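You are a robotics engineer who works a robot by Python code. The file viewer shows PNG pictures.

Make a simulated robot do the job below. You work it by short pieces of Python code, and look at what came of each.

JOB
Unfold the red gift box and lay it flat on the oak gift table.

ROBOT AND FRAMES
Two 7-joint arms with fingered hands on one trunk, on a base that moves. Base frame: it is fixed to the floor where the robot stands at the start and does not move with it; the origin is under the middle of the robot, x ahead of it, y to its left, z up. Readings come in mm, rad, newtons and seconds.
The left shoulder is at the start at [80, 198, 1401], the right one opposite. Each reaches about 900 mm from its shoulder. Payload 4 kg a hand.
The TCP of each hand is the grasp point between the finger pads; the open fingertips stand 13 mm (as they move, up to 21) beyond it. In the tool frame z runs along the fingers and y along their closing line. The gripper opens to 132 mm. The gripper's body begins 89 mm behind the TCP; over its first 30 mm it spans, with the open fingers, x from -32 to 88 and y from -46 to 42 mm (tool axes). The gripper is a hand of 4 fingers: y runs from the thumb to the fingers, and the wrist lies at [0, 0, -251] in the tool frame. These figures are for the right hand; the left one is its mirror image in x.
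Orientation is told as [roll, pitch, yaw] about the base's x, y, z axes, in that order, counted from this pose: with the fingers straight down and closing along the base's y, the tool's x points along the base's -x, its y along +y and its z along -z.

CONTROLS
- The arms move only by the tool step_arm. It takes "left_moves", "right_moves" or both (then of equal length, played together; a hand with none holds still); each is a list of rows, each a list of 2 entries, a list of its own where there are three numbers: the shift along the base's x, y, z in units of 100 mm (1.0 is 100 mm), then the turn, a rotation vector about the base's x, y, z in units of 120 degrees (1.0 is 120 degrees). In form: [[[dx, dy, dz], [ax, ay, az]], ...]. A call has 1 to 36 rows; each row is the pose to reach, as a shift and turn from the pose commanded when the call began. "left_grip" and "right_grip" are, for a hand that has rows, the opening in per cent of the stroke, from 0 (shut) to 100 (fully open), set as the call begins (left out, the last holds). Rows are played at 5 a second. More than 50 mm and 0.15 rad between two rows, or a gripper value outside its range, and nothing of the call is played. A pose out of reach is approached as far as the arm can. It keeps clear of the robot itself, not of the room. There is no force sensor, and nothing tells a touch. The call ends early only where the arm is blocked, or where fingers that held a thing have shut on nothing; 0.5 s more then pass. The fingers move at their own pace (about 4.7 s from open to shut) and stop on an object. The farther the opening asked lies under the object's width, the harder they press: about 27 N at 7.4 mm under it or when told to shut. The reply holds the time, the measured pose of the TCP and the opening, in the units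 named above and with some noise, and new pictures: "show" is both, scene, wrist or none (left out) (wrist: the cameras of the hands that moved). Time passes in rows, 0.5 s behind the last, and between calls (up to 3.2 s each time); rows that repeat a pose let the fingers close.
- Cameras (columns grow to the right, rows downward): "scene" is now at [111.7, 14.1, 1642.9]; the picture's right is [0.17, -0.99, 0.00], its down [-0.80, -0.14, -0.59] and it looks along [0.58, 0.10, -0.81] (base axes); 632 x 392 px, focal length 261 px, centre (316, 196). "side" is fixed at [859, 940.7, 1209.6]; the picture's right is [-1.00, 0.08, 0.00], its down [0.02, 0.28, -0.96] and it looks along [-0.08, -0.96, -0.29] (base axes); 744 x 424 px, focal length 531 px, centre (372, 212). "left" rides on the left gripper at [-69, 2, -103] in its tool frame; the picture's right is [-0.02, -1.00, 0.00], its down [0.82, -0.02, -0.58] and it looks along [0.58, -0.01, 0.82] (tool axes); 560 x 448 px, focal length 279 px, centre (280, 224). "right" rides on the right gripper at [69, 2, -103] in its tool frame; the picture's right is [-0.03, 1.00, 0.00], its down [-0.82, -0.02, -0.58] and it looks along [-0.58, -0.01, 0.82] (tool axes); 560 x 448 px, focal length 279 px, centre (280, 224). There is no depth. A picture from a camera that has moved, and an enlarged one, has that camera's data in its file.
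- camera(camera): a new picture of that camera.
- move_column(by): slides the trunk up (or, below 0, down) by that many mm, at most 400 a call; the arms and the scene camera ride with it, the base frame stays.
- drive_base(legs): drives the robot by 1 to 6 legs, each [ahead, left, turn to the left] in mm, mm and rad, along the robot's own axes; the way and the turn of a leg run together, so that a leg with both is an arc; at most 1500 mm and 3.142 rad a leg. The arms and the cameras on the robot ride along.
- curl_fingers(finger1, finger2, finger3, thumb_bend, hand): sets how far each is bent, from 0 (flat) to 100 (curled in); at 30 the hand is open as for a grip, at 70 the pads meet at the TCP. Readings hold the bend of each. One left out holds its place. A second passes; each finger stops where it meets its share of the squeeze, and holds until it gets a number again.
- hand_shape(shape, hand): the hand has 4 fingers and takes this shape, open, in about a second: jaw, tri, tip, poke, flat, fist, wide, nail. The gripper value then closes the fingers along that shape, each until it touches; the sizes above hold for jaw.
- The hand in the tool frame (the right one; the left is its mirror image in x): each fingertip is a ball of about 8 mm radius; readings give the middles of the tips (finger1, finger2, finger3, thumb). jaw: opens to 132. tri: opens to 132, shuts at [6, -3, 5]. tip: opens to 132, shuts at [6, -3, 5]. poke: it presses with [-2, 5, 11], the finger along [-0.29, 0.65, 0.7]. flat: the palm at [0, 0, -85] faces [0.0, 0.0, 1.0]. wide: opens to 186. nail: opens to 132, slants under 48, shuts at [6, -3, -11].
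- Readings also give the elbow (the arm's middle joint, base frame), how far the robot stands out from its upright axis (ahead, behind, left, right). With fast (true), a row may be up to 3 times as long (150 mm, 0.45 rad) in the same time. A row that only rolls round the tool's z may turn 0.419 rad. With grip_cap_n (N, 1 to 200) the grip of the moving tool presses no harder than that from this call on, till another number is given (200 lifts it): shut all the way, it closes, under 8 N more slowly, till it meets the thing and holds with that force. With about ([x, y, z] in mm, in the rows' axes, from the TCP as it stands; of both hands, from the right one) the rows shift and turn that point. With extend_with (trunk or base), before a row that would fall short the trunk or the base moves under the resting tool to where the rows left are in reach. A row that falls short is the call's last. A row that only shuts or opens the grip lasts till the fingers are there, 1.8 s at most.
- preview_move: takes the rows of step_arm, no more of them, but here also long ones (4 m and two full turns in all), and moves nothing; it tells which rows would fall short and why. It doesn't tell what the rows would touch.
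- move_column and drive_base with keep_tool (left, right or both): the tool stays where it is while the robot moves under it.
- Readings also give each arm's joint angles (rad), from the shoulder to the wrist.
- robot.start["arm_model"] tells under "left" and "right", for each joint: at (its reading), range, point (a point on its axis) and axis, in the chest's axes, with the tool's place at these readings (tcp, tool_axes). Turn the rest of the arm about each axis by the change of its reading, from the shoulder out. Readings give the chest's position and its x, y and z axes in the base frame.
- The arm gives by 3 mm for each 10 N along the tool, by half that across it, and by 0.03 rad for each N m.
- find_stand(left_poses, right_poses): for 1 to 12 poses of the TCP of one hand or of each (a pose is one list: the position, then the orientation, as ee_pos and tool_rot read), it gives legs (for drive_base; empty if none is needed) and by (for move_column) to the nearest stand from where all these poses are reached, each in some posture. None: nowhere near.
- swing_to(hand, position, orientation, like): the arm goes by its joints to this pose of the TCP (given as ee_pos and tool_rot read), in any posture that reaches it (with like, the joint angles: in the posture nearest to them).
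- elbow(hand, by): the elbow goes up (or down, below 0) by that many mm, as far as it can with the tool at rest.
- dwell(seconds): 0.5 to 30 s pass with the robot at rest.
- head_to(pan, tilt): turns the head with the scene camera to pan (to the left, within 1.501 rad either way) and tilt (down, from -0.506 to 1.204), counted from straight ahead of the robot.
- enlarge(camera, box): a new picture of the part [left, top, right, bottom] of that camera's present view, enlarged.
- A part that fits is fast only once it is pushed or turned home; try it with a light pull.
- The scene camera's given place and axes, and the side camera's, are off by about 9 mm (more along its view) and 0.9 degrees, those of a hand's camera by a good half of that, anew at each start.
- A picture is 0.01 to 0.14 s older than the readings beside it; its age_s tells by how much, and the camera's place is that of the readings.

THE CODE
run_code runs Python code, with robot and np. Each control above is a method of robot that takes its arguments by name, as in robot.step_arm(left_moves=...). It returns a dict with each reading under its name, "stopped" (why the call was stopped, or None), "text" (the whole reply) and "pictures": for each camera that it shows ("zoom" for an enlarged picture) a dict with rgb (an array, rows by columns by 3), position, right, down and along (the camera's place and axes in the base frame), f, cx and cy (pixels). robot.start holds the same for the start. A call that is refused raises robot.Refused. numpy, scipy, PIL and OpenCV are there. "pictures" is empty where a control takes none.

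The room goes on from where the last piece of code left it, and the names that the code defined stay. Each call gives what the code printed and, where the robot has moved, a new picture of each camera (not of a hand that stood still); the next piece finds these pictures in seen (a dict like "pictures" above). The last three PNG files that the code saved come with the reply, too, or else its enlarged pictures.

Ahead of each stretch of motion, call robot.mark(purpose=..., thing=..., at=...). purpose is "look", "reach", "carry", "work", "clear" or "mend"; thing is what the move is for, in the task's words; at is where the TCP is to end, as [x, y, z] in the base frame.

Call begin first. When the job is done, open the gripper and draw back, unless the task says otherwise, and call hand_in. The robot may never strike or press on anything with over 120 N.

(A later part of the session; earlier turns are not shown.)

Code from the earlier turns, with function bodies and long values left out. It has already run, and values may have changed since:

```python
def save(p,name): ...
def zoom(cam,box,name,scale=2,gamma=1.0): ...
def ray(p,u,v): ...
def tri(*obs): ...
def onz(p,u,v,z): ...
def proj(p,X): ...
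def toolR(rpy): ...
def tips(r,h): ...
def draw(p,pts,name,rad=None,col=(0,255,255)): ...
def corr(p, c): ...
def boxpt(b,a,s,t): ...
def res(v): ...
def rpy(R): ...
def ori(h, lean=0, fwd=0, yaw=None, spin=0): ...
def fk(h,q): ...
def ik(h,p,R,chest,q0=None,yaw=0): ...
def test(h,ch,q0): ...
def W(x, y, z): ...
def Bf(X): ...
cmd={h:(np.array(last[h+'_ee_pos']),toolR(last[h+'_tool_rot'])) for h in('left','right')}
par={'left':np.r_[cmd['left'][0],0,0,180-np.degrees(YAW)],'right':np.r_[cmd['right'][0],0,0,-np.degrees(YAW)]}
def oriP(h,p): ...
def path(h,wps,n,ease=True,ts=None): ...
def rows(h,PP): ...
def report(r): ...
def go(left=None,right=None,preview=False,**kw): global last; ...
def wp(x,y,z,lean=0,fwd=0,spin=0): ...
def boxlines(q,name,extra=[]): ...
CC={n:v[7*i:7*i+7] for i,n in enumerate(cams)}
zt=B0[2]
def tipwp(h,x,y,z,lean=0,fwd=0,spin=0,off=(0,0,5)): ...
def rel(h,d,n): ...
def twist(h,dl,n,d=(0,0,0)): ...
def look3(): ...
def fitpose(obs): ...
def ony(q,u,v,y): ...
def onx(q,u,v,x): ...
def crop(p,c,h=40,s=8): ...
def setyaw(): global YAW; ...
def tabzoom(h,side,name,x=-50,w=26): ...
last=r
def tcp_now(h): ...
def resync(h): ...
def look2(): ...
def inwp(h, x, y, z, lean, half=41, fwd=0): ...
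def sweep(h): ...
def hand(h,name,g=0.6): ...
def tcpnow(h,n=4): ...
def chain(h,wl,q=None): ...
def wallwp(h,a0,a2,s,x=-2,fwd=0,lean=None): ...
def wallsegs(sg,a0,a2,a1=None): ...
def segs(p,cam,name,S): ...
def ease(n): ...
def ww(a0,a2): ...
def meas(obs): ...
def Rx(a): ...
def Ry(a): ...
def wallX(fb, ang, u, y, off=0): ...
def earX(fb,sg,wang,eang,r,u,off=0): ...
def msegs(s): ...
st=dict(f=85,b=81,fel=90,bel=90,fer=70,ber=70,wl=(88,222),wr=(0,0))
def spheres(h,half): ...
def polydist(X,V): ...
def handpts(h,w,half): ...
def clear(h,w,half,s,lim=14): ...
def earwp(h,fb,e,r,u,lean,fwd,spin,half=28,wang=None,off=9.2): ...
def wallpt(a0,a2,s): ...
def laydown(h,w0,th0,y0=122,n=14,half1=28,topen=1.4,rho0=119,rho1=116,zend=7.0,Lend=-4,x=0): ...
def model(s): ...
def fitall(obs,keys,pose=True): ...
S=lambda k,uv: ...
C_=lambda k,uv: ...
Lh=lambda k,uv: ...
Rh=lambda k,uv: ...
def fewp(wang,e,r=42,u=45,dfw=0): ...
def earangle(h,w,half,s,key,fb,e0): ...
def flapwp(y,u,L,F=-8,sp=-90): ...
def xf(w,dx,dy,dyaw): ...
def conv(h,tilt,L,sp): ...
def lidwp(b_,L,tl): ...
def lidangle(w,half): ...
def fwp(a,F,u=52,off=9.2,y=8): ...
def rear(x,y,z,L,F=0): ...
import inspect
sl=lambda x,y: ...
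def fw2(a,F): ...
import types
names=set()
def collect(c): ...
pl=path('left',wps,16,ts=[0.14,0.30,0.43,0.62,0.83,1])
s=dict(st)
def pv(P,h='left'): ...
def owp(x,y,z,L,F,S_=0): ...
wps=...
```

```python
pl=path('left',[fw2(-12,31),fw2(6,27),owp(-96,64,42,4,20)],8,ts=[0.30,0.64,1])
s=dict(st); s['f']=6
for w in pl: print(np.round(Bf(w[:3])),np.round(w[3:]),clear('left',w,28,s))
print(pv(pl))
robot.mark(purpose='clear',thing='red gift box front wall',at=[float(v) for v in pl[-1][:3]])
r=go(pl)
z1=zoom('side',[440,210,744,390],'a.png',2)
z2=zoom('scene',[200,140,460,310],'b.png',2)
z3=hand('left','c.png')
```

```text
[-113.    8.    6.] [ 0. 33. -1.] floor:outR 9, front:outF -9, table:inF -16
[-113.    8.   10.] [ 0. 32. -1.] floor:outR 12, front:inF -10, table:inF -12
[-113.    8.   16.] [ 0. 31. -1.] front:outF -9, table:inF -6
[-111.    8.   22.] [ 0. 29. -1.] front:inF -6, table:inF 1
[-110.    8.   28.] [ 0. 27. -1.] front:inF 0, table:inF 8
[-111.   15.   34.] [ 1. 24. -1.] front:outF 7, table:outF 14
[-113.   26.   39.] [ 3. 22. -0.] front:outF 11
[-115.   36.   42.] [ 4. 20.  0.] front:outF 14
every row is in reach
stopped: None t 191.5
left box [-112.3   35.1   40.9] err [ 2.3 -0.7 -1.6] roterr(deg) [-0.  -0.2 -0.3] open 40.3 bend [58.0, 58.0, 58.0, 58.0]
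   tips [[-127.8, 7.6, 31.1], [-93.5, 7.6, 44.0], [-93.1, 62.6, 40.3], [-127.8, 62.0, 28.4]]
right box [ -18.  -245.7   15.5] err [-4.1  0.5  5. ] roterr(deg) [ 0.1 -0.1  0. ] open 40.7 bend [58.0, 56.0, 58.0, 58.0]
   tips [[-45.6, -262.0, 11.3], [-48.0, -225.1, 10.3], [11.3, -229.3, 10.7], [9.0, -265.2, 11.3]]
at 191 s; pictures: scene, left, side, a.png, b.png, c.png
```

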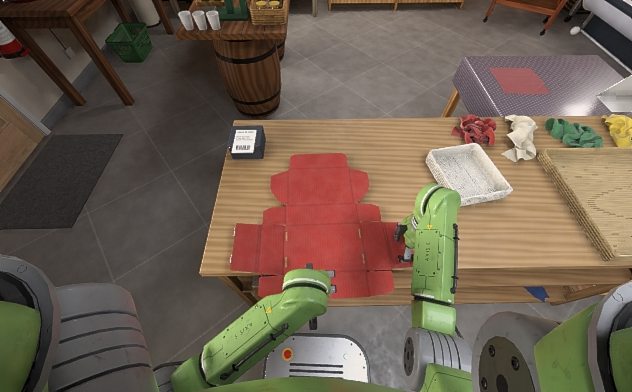

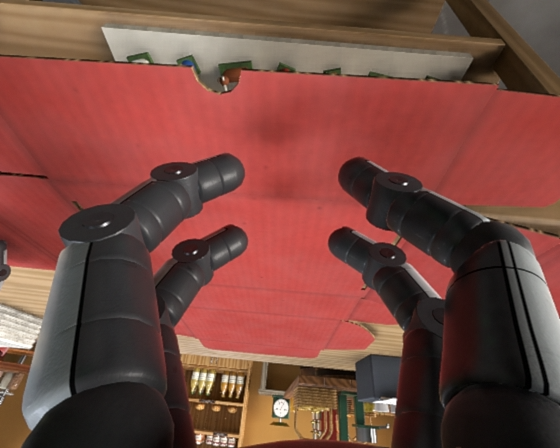

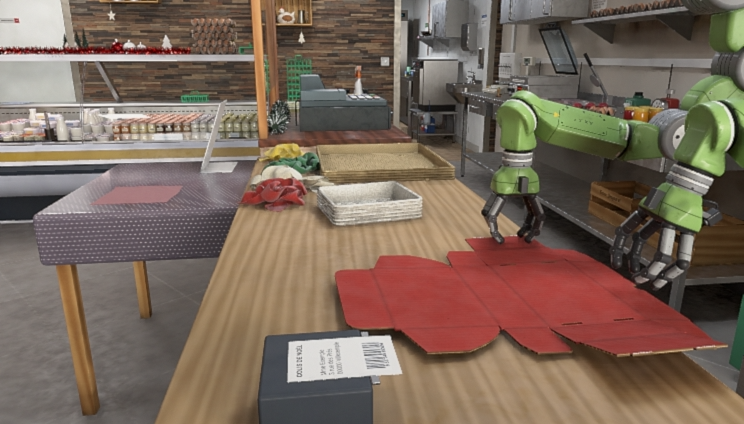

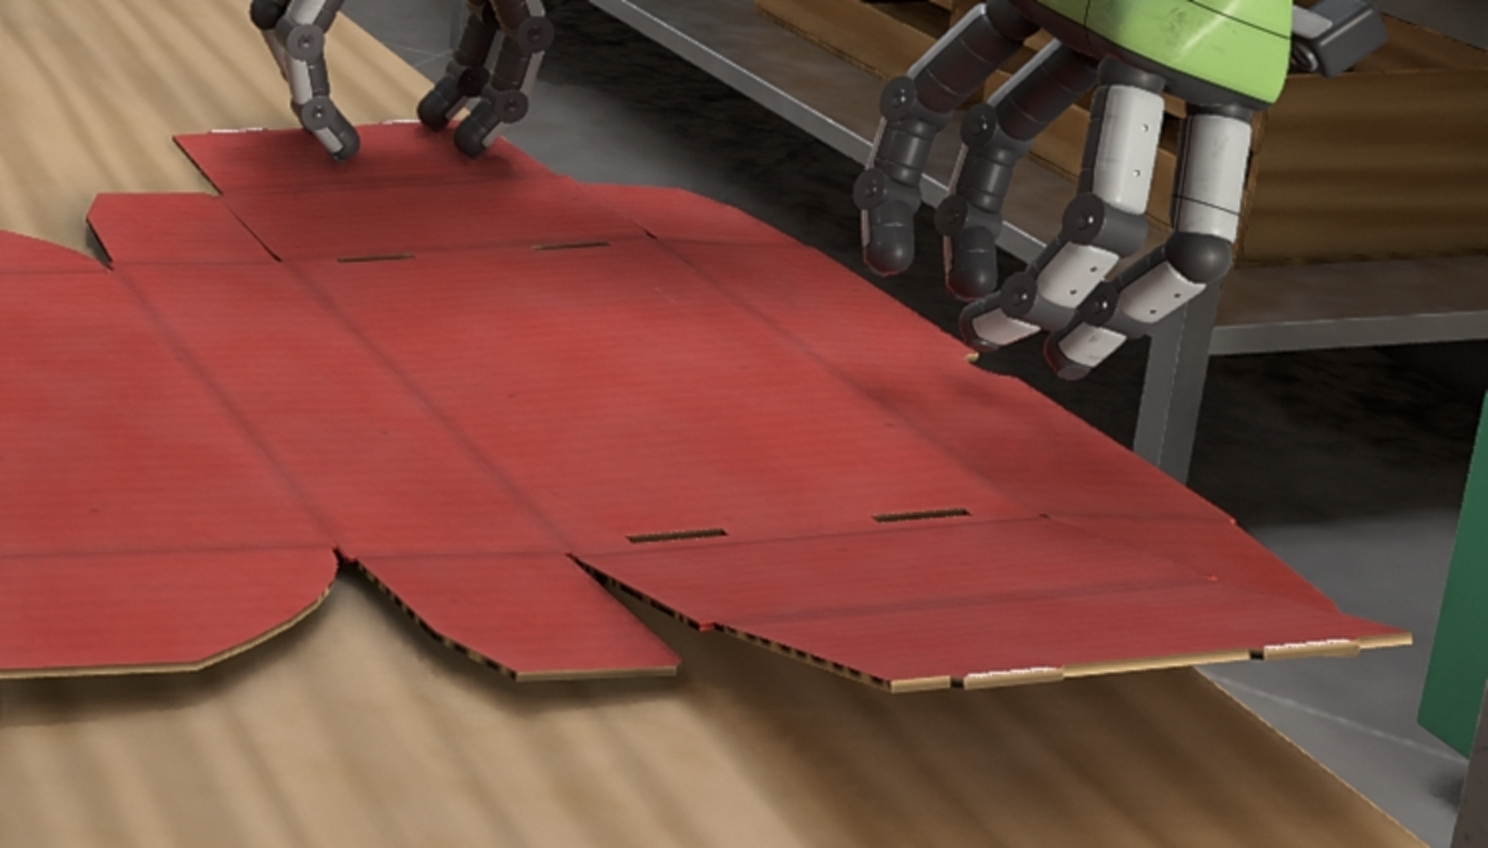

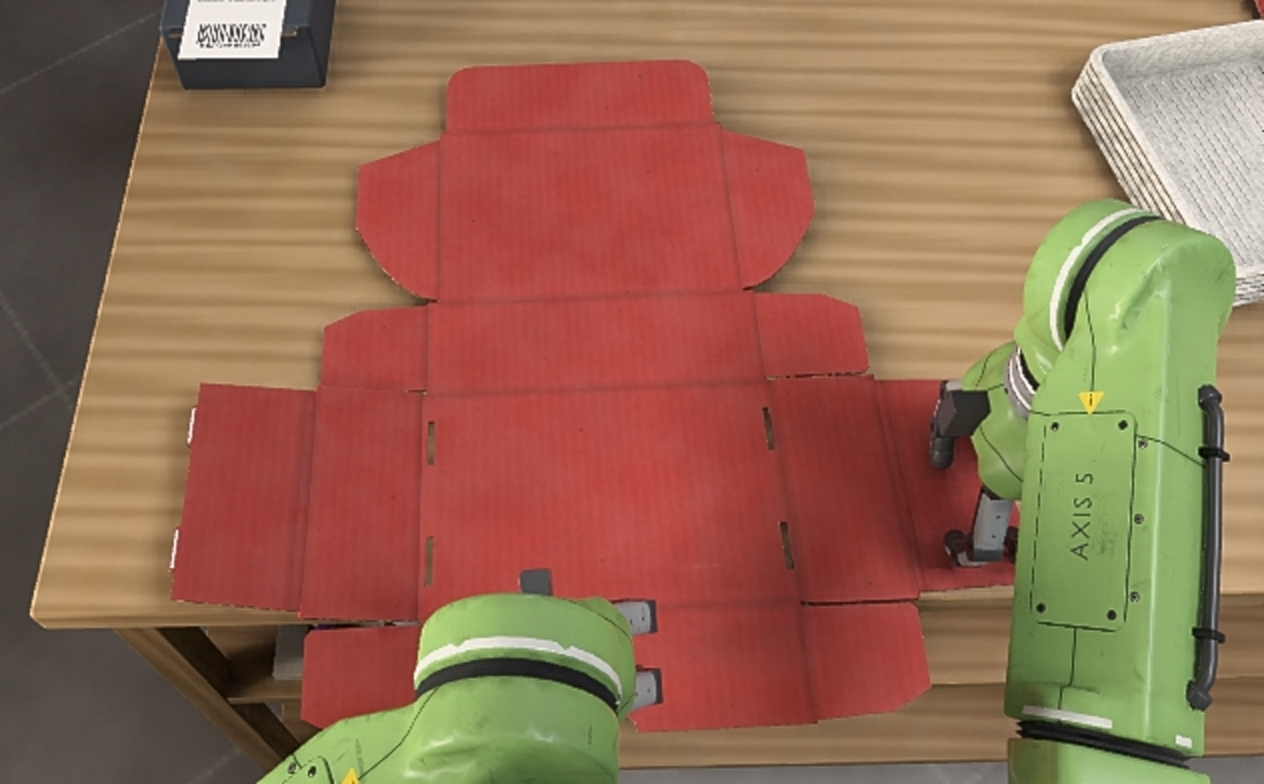

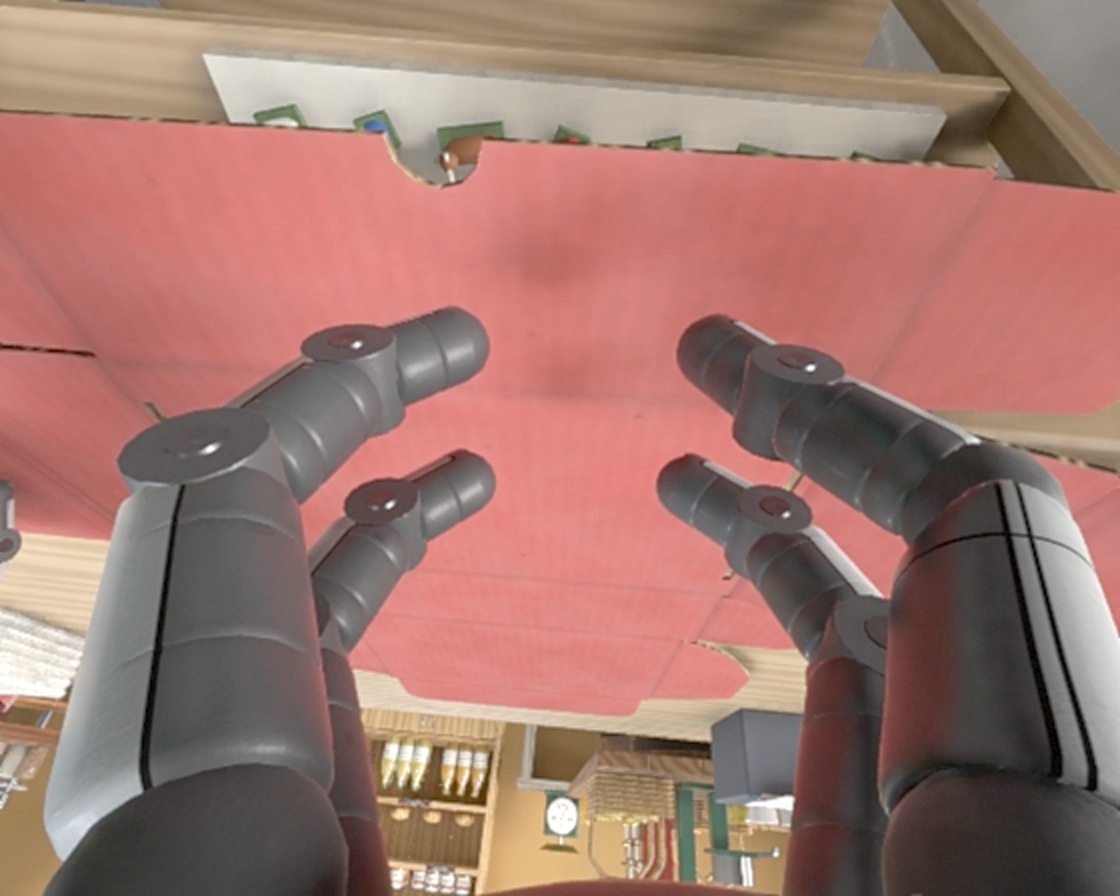

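```python
qs=corr(z1,CC['side']); qc=corr(z2,CC['scene']); ql=corr(z3,CC['left'])
def T3(nm,*o):
    X,e=tri(*o); print(nm,np.round(Bf(X),1),np.round(e,1)); return Bf(X)
T3('wall L corner',(qs,1236,522),(ql,997,169))
T3('wall R corner',(qs,806,246),(qc,818,723))
T3('fer tip front',(qs,683,189),(qc,930,683))
T3('fel lower corner',(ql,1098,412),(qc,310,628))
print('fel edge on x=-81',np.round(Bf(onx(ql,1098,412,-81)) if False else 0))
def onplane(q,u,v,ax,val):
    o=Bf(np.array(q['position'])); d=Bf(onz(q,u,v,zt))-o; return o+d*(val-o[ax])/d[ax]
for uv in [(1098,412),(940,411)]: print('fel edge',np.round(onplane(ql,*uv,0,-81),1))
for uv in [(0,344),(93,352)]: print('fer edge',np.round(onplane(ql,*uv,0,-81),1))
for uv in [(0,350),(93,357)]: print('right wall top edge',np.round(onplane(ql,*uv,0,-80),1))
for uv in [(1000,431),(1118,437)]: print('table edge',np.round(onplane(ql,*uv,2,0),1))
print('crease',np.round(onplane(ql,560,396,2,2.3),1))
z4=zoom('right',[340,200,500,328],'a.png',2,0.6); z5=zoom('left',[0,130,120,226],'b.png',2,0.6); z6=zoom('left',[440,150,560,246],'c.png',2,0.6)
```

```text
wall L corner [-150.8  120.    -7.6] [0.4 0.4]
wall R corner [-150.6 -122.7   -7.5] [1.7 1.7]
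fer tip front [-132.6 -193.9   -6.1] [0.7 0.7]
fel lower corner [-80.7 192.3  -4.1] [0.9 0.9]
fel edge on x=-81 0
fel edge [-81.  193.3  -4.6]
fel edge [-81.  144.8  -0.4]
fer edge [ -81.  -151.8   -0.1]
fer edge [ -81.  -120.6    0.5]
right wall top edge [ -80.  -151.5    1.6]
right wall top edge [ -80.  -120.6    1.7]
table edge [-74.1 166.9   0. ]
table edge [-75.4 201.6   0. ]
crease [-78.3  29.2   2.3]
at 191 s; pictures: a.png, b.png, c.png
```

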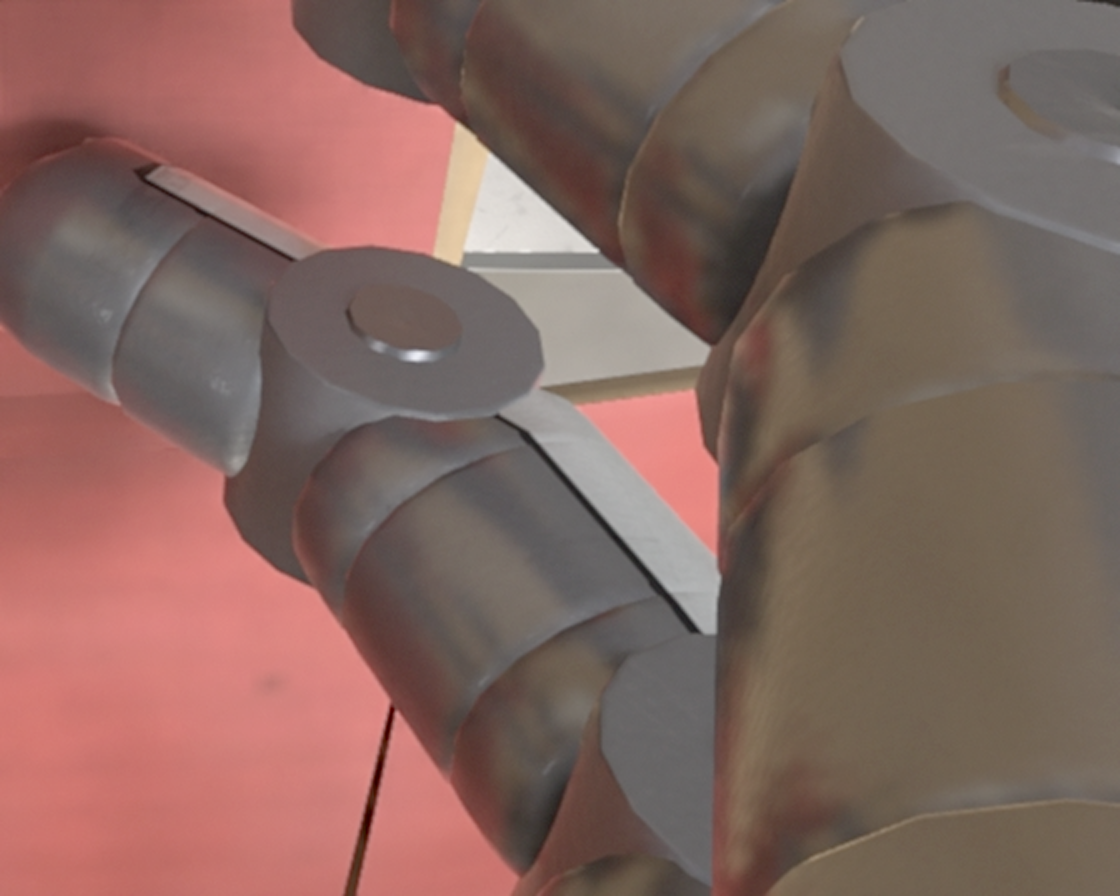

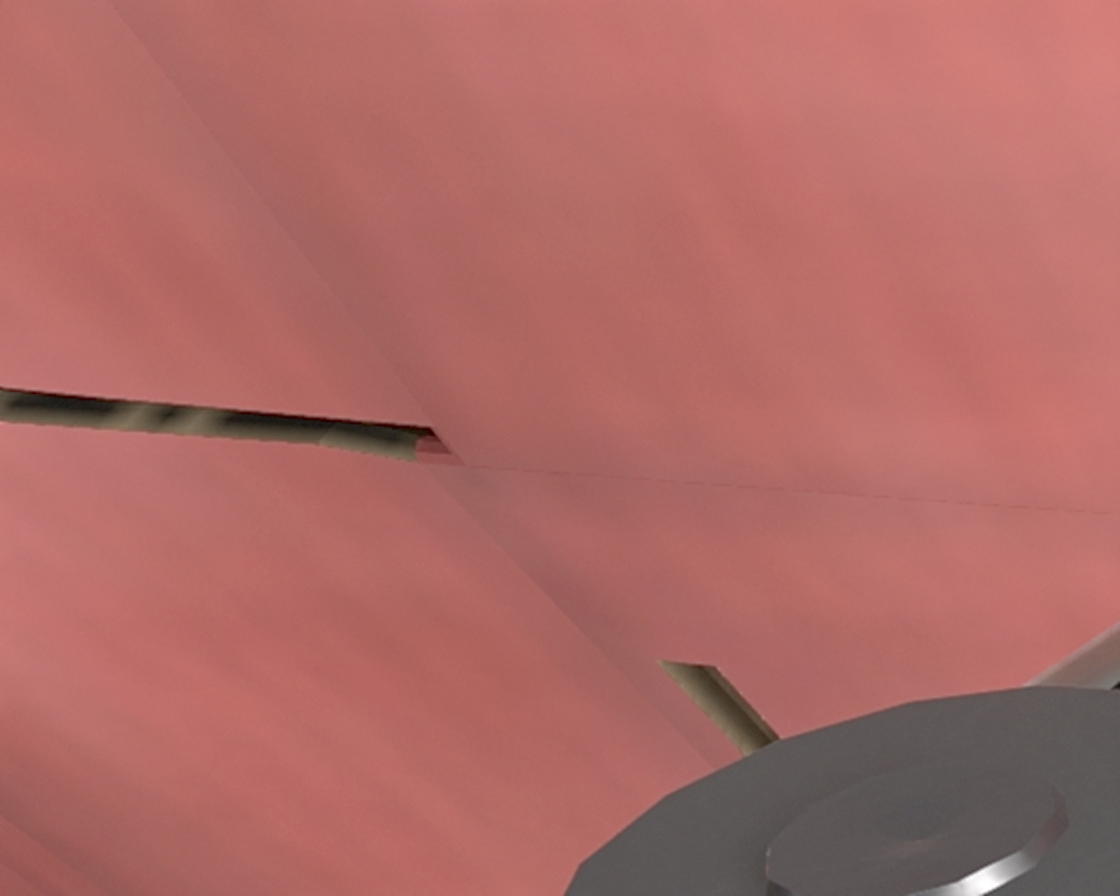

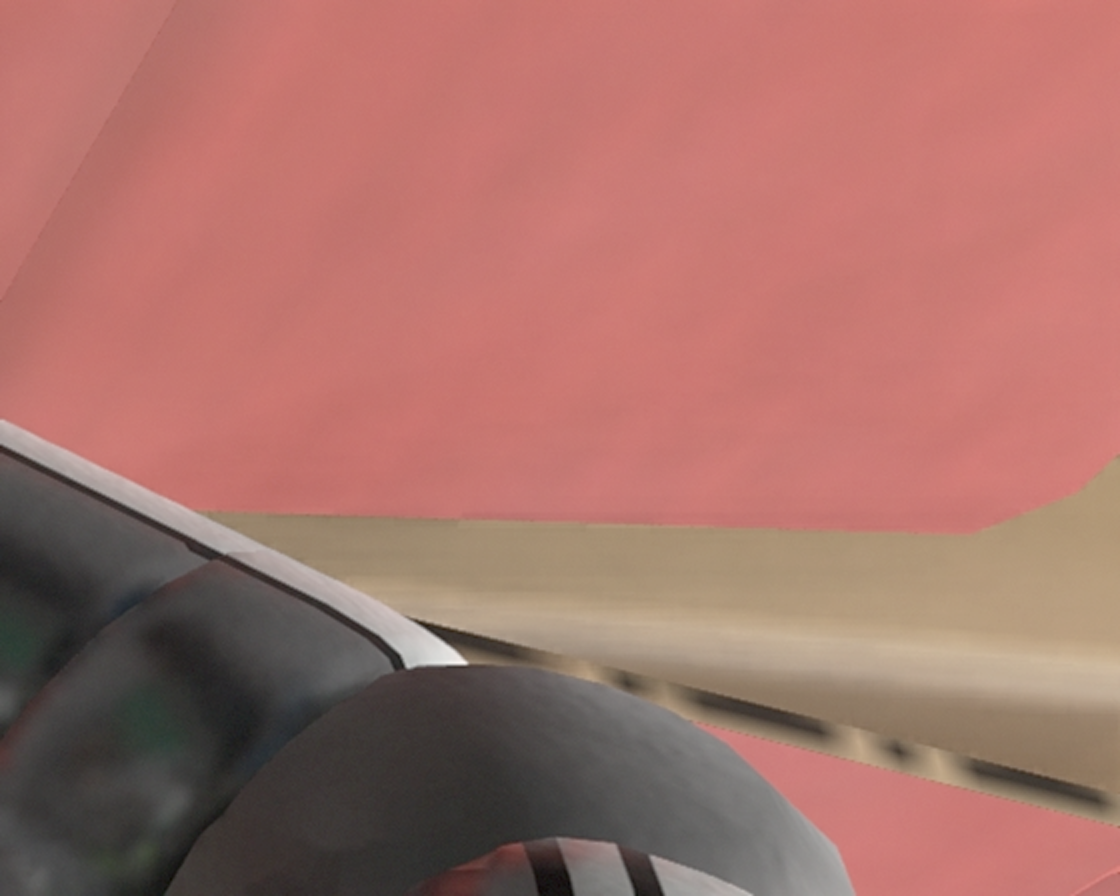

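```python
z4=zoom('scene',[350,245,420,295],'a.png',2,0.7); z5=zoom('side',[520,232,620,282],'b.png',2,0.7); z6=zoom('right',[330,270,450,366],'c.png',2,0.6)
```

```text
at 191 s; pictures: a.png, b.png, c.png
```

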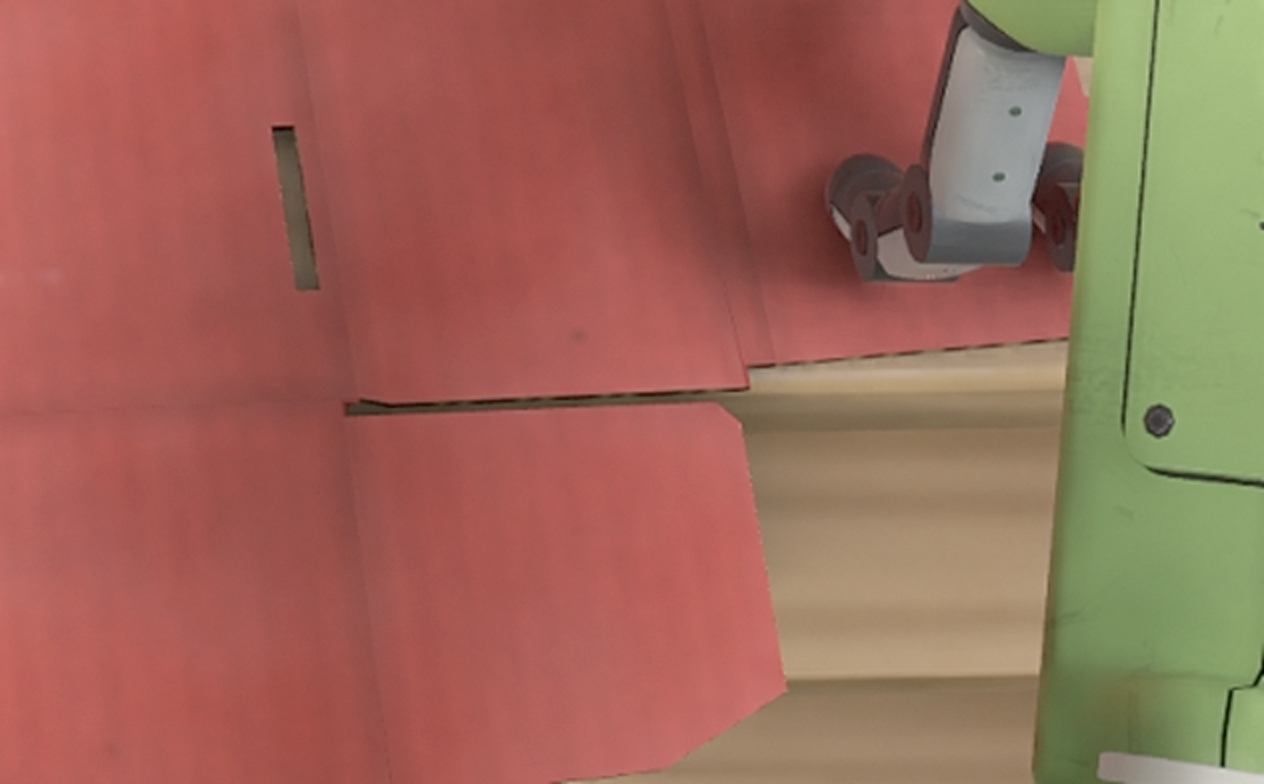

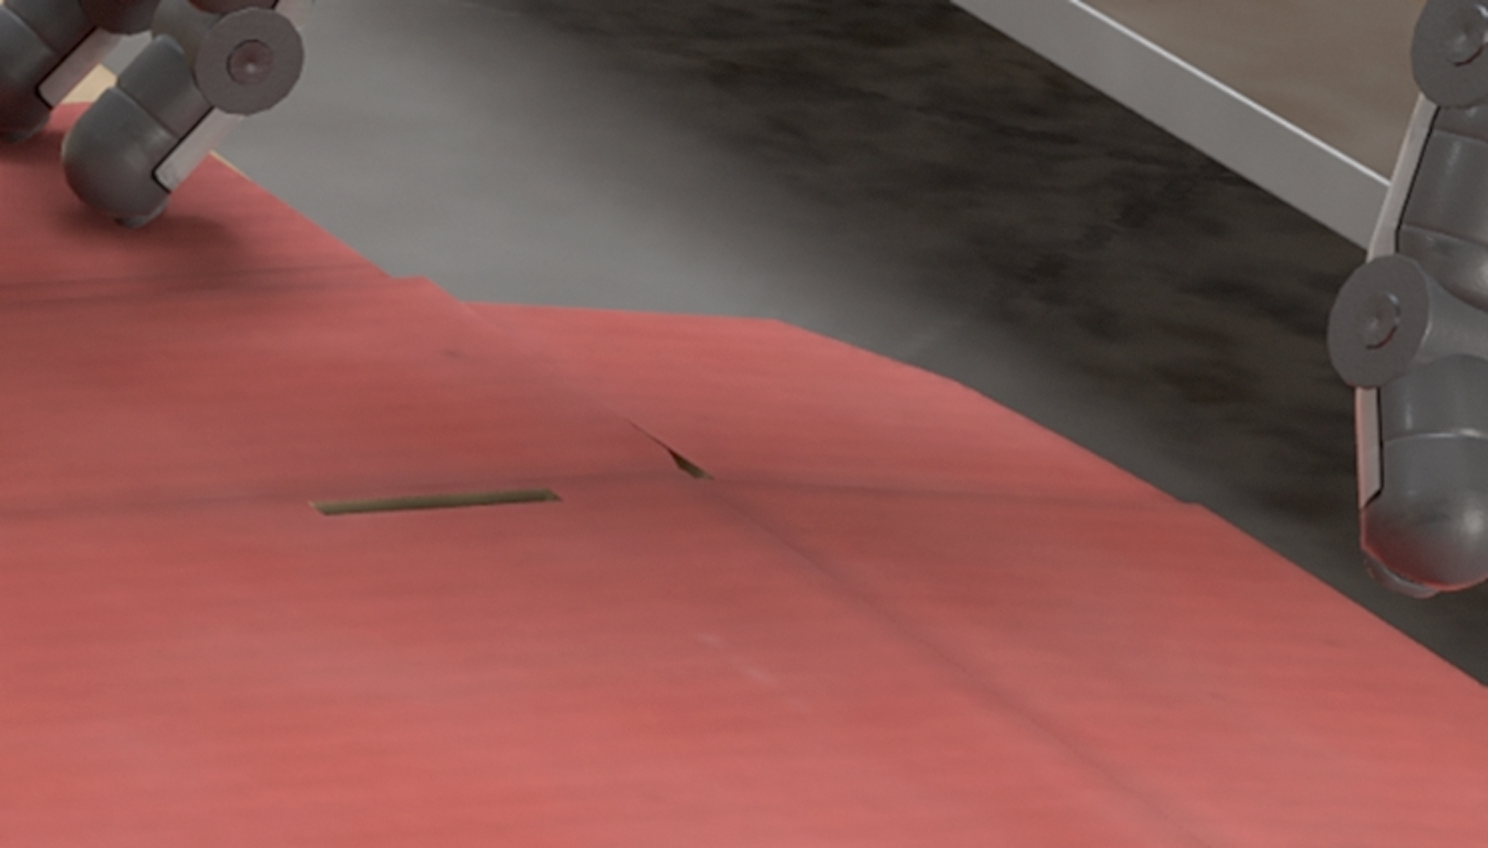

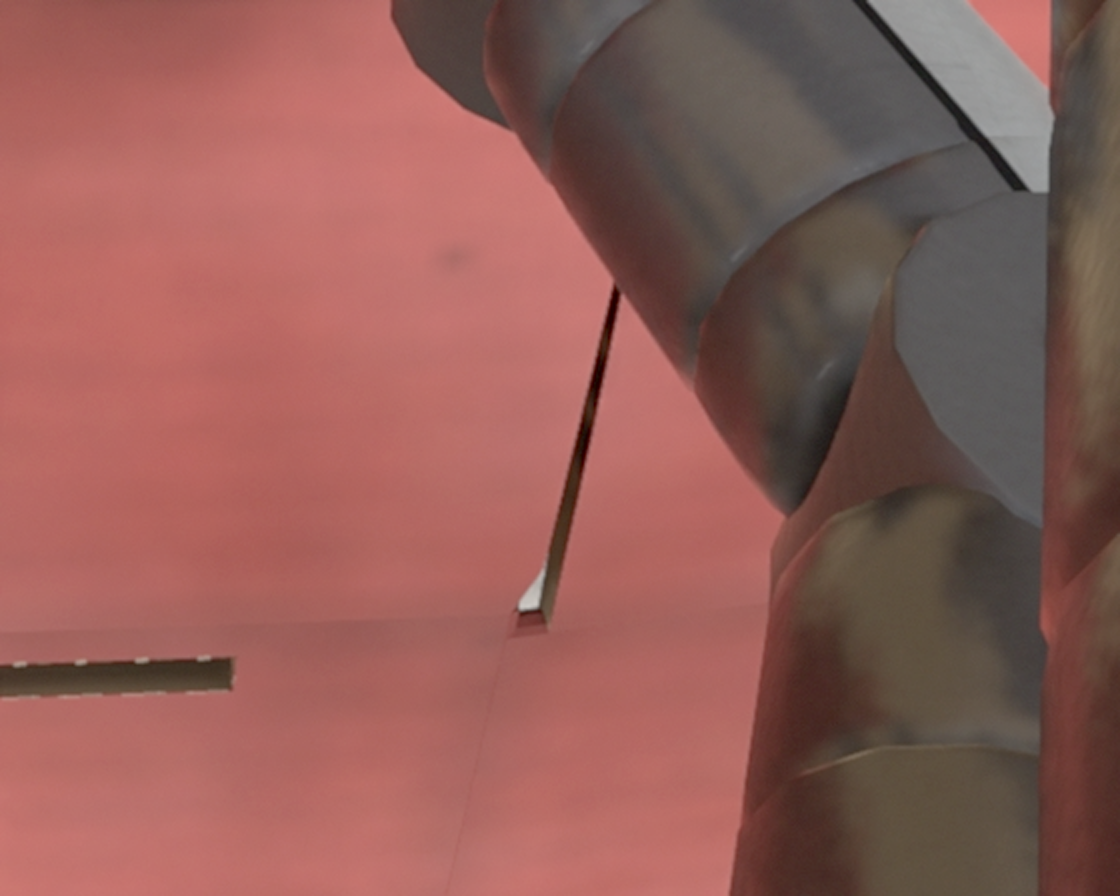

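```python
st.update(f=-7.5,fel=-5,fer=-1,b=4)
pl=path('left',[wp(20,16,46,1,9,0),wp(135,2,32,0,1,0),wp(155,0,13,0,0,0)],13,ts=[0.40,0.76,1])
p0=Bf(par['right'][:3]); print(p0,par['right'])
spn=par['right'][5]
pr=path('right',[wp(p0[0]-4,p0[1],16,0,0,spn),wp(p0[0]-4,p0[1]+1,36,0,0,spn),wp(p0[0]+10,p0[1]+3,76,0,0,spn)],10,ts=[0.15,0.6,1]); pr=np.vstack([pr,np.repeat(pr[-1:],3,0)])
for w in pl: print(np.round(Bf(w[:3])),np.round(w[3:]),clear('left',w,28,st))
print(np.round(np.linalg.norm(np.diff(np.vstack([par['left'],pl])[:,:3],axis=0),axis=1)))
dr=np.array([pl[-1]+np.r_[115*e,-8*e,0,0,0,-1.5*e] for e in ease(8)])
print(pv(np.vstack([pl,dr]))); print(pv(pr,'right'))
```

```text
[ -14.  -246.4   10.5] [ 474.9 -114.1  832.6    0.     0.    86.3]
[-98.  33.  44.] [ 4. 19.  0.] 
[-77.  30.  45.] [ 3. 17.  0.] 
[-52.  26.  45.] [ 2. 15.  0.] 
[-24.  22.  46.] [ 2. 12.  0.] 
[ 6. 18. 46.] [ 1. 10.  0.] 
[38. 14. 46.] [1. 8. 0.] 
[75.  9. 43.] [0. 5. 0.] 
[108.   5.  38.] [0. 3. 0.] 
[131.   2.  33.] [0. 1. 0.] back:outR 14
[142.   1.  29.] [0. 1. 0.] back:outR 8
[150.   1.  23.] [0. 0. 0.] back:inR 2, table:outF 10
[154.   0.  18.] [0. 0. 0.] back:inR -4, table:outF 5
[155.   0.  13.] [0. 0. 0.] back:inR -9, table:outF 0
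[17. 21. 25. 28. 30. 33. 37. 34. 23. 12. 10.  7.  5.]
left hand would fall short: row 19, 20, 21 (row 19: the arm is stretched; short by 15.0 mm and 0.0 rad; the last pose is in reach with the trunk moved by -150.0 mm; with 
every row is in reach
at 191 s; pictures: scene, side
```

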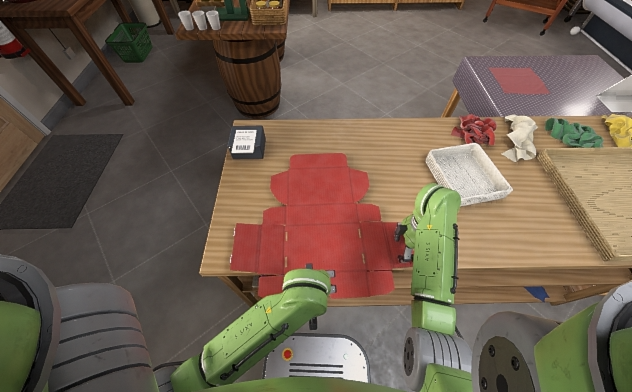

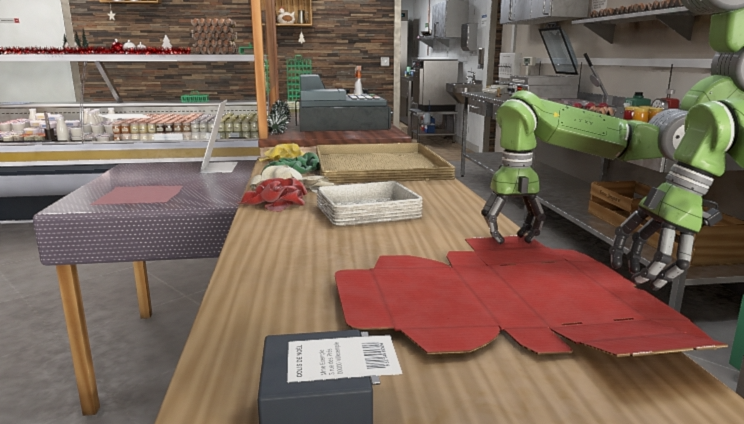

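```python
def ftp(x,y,z,F=20,L=0): return tipwp('left',x,y,z,L,F,0,off=(-18,0,5))
pl=path('left',[ftp(5,16,36,20,1),ftp(120,2,28),ftp(140,0,8.3)],13,ts=[0.40,0.74,1])
for w in pl: print(np.round(Bf(w[:3])),np.round(w[3:]),clear('left',w,28,st))
dr=np.array([pl[-1]+np.r_[120*e,-8*e,0,0,0,-1.5*e] for e in ease(8)])
m=pv(np.vstack([pl,dr])); print(m)
if m.startswith('every'):
    robot.mark(purpose='reach',thing='red gift box',at=[float(v) for v in pl[-1][:3]])
    r=go(pl,pr); print(tcpnow('left'))
    z1=zoom('side',[440,210,744,390],'a.png',2)
    z2=zoom('scene',[200,140,460,310],'b.png',2)
    z3=hand('right','c.png')
```

```text
[-98.  33.  44.] [ 4. 20.  0.] 
[-77.  30.  45.] [ 3. 20.  0.] 
[-53.  26.  46.] [ 2. 20.  0.] 
[-25.  22.  47.] [ 2. 20.  0.] 
[ 6. 18. 47.] [ 1. 20.  0.] 
[39. 14. 47.] [ 1. 20.  0.] 
[78.  9. 45.] [ 0. 20.  0.] 
[113.   5.  42.] [ 0. 20.  0.] 
[134.   2.  39.] [ 0. 20.  0.] 
[144.   1.  35.] [ 0. 20.  0.] back:outF 10
[151.   0.  29.] [ 0. 20.  0.] back:outF 4, table:outF 11
[154.   0.  24.] [ 0. 20.  0.] back:outF -1, table:outF 5
[155.  -0.  19.] [ 0. 20.  0.] back:outF -6, table:outF 0
every row is in reach
stopped: None t 195.1
left box [157.9  -0.5  21.3] err [ 2.7 -0.3  2.2] roterr(deg) [-0.  -0.3 -0. ] open 39.0 bend [58.0, 58.0, 58.0, 59.0]
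   tips [[142.6, -27.3, 9.6], [176.9, -28.0, 22.5], [177.0, 27.1, 22.6], [143.0, 26.7, 10.5]]
right box [  -4.7 -243.7   76.2] err [-0.7 -0.3  0.2] roterr(deg) [-0.2 -0.2  0. ] open 39.7 bend [58.0, 58.0, 58.0, 58.0]
   tips [[-34.0, -260.1, 71.4], [-31.2, -223.1, 71.1], [24.6, -227.3, 71.3], [22.3, -263.3, 72.2]]
[156.4   1.1  24.1]
at 195 s; pictures: scene, right, left, side, a.png, b.png, c.png
```

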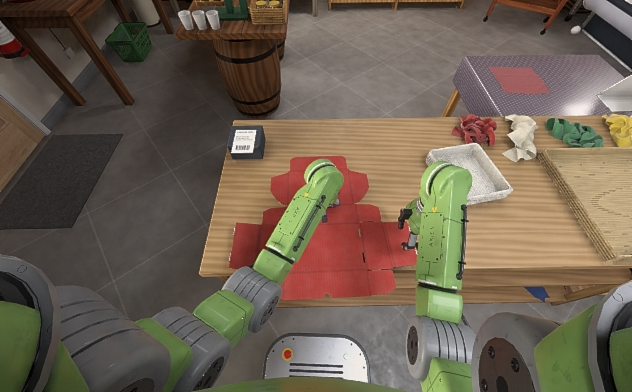

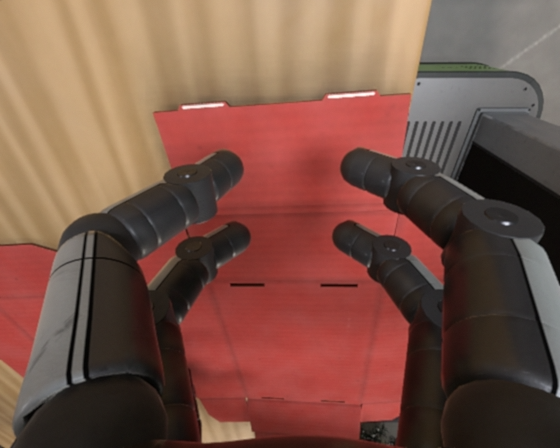

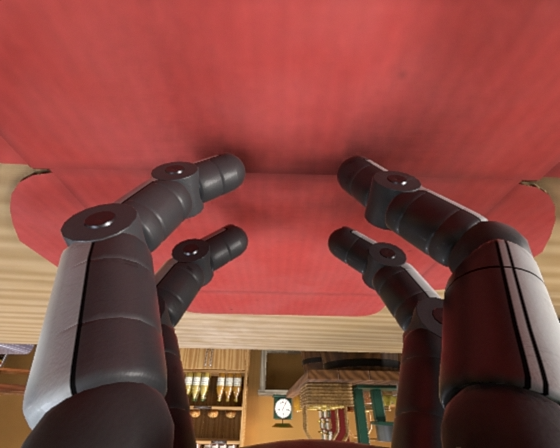

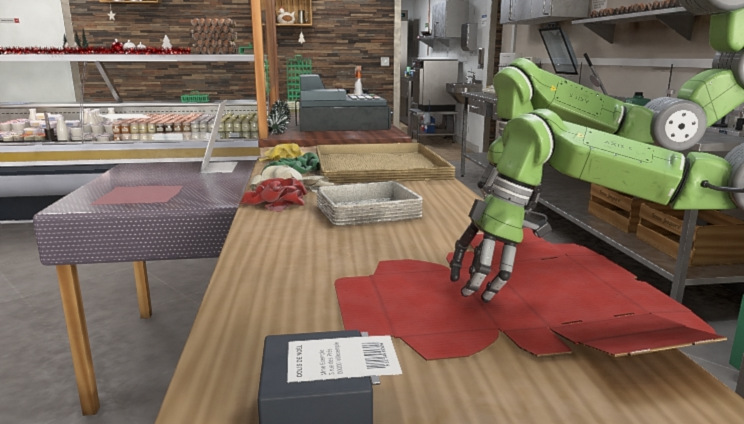

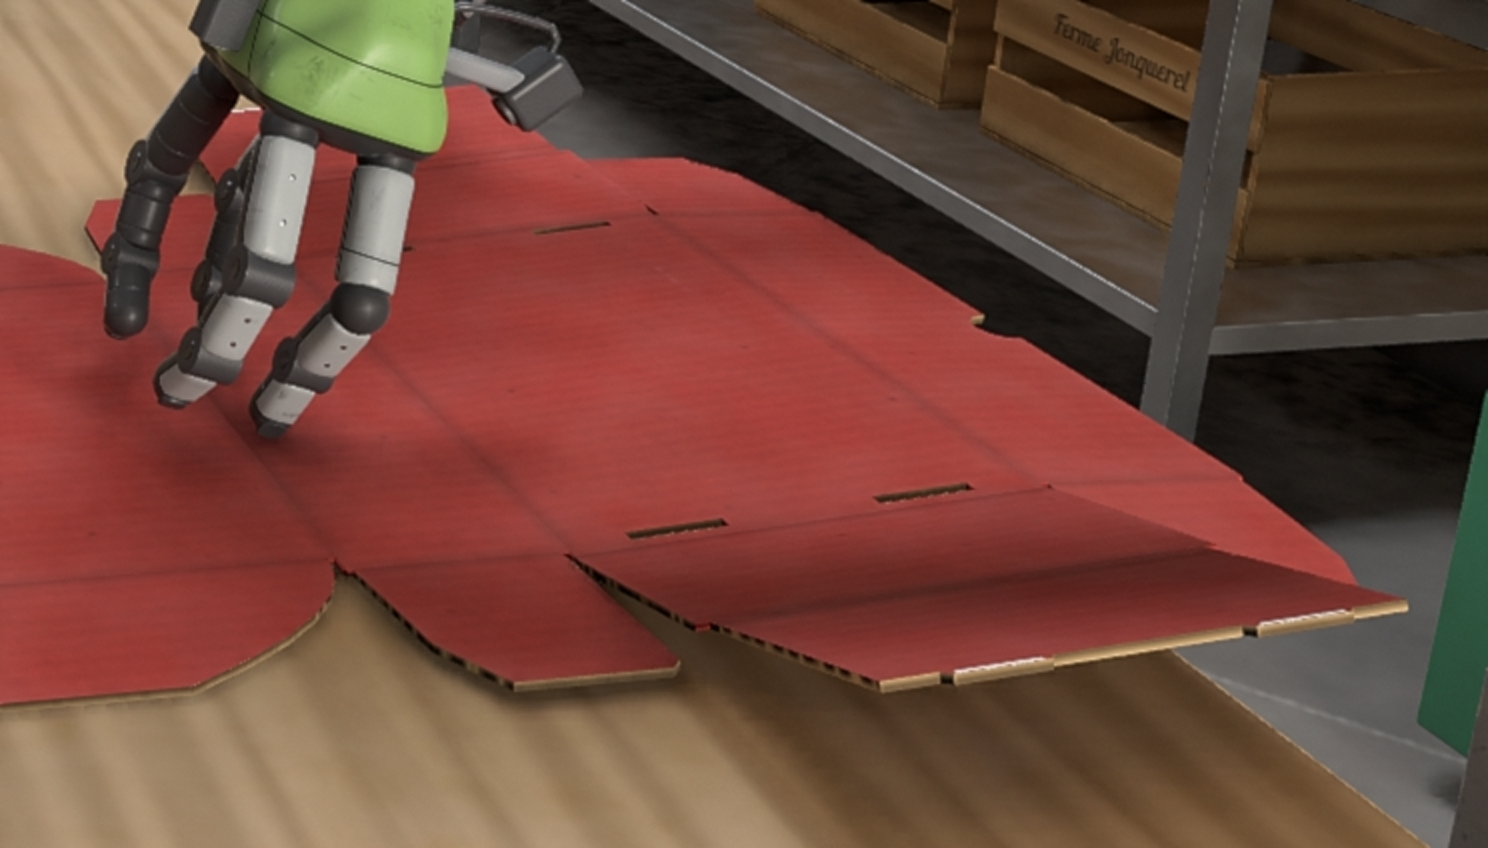

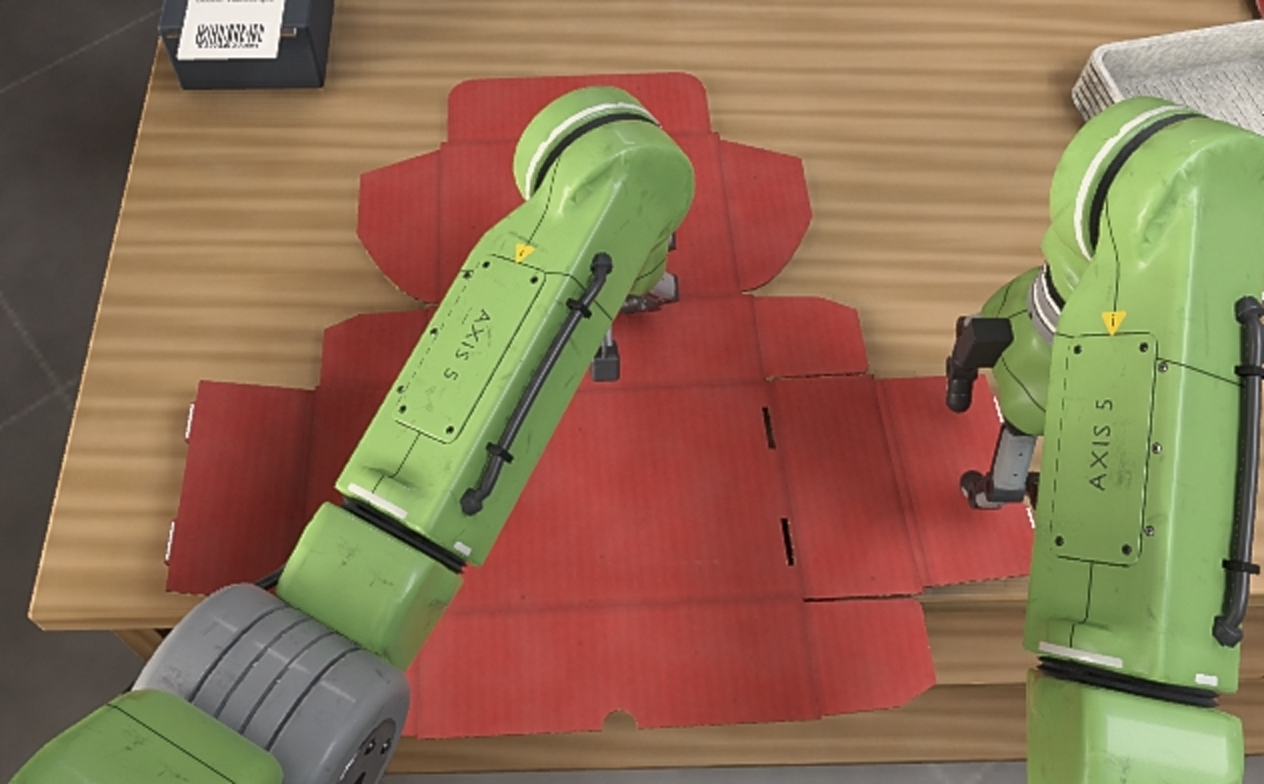

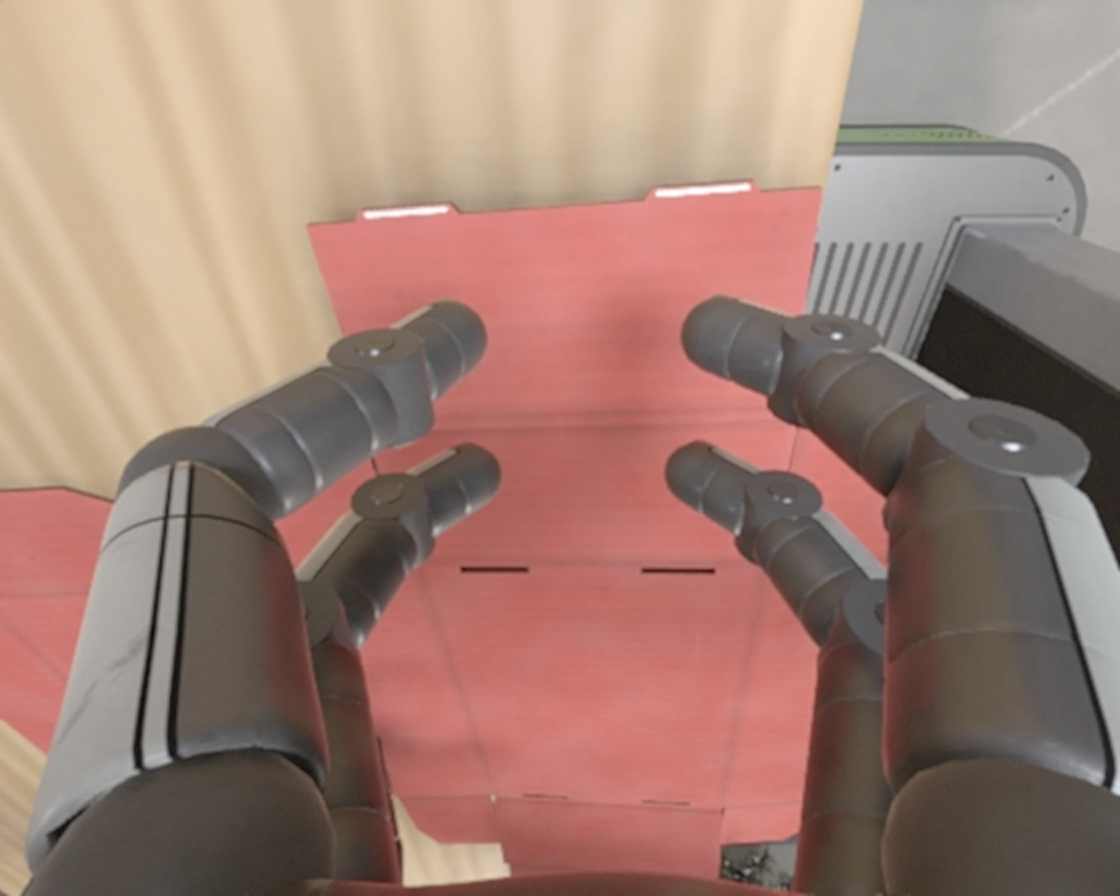

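```python
robot.mark(purpose='carry',thing='red gift box',at=[float(v) for v in dr[-1][:3]])
r=go(dr); print(tcpnow('left'))
z1=zoom('side',[250,200,720,400],'a.png',2)
z2=zoom('scene',[200,110,460,290],'b.png',2)
z3=hand('right','c.png')
```

```text
stopped: None t 197.2
left box [274.6 -19.3  23.6] err [ 0.5 -2.   4.5] roterr(deg) [-0.3  0.2 -0.4] open 39.0 bend [59.0, 58.0, 58.0, 58.0]
   tips [[258.4, -45.5, 11.9], [292.7, -47.4, 24.5], [294.6, 7.7, 24.9], [259.7, 8.4, 12.7]]
right box [  -5.1 -243.9   76. ] err [-1.  -0.5  0. ] roterr(deg) [-0.1 -0.2  0. ] open 39.7 bend [58.0, 58.0, 58.0, 58.0]
   tips [[-34.3, -260.3, 71.2], [-31.5, -223.3, 70.9], [24.3, -227.5, 71.2], [22.0, -263.4, 71.9]]
[273.8 -16.9  24.2]
at 197 s; pictures: scene, left, side, a.png, b.png, c.png
```

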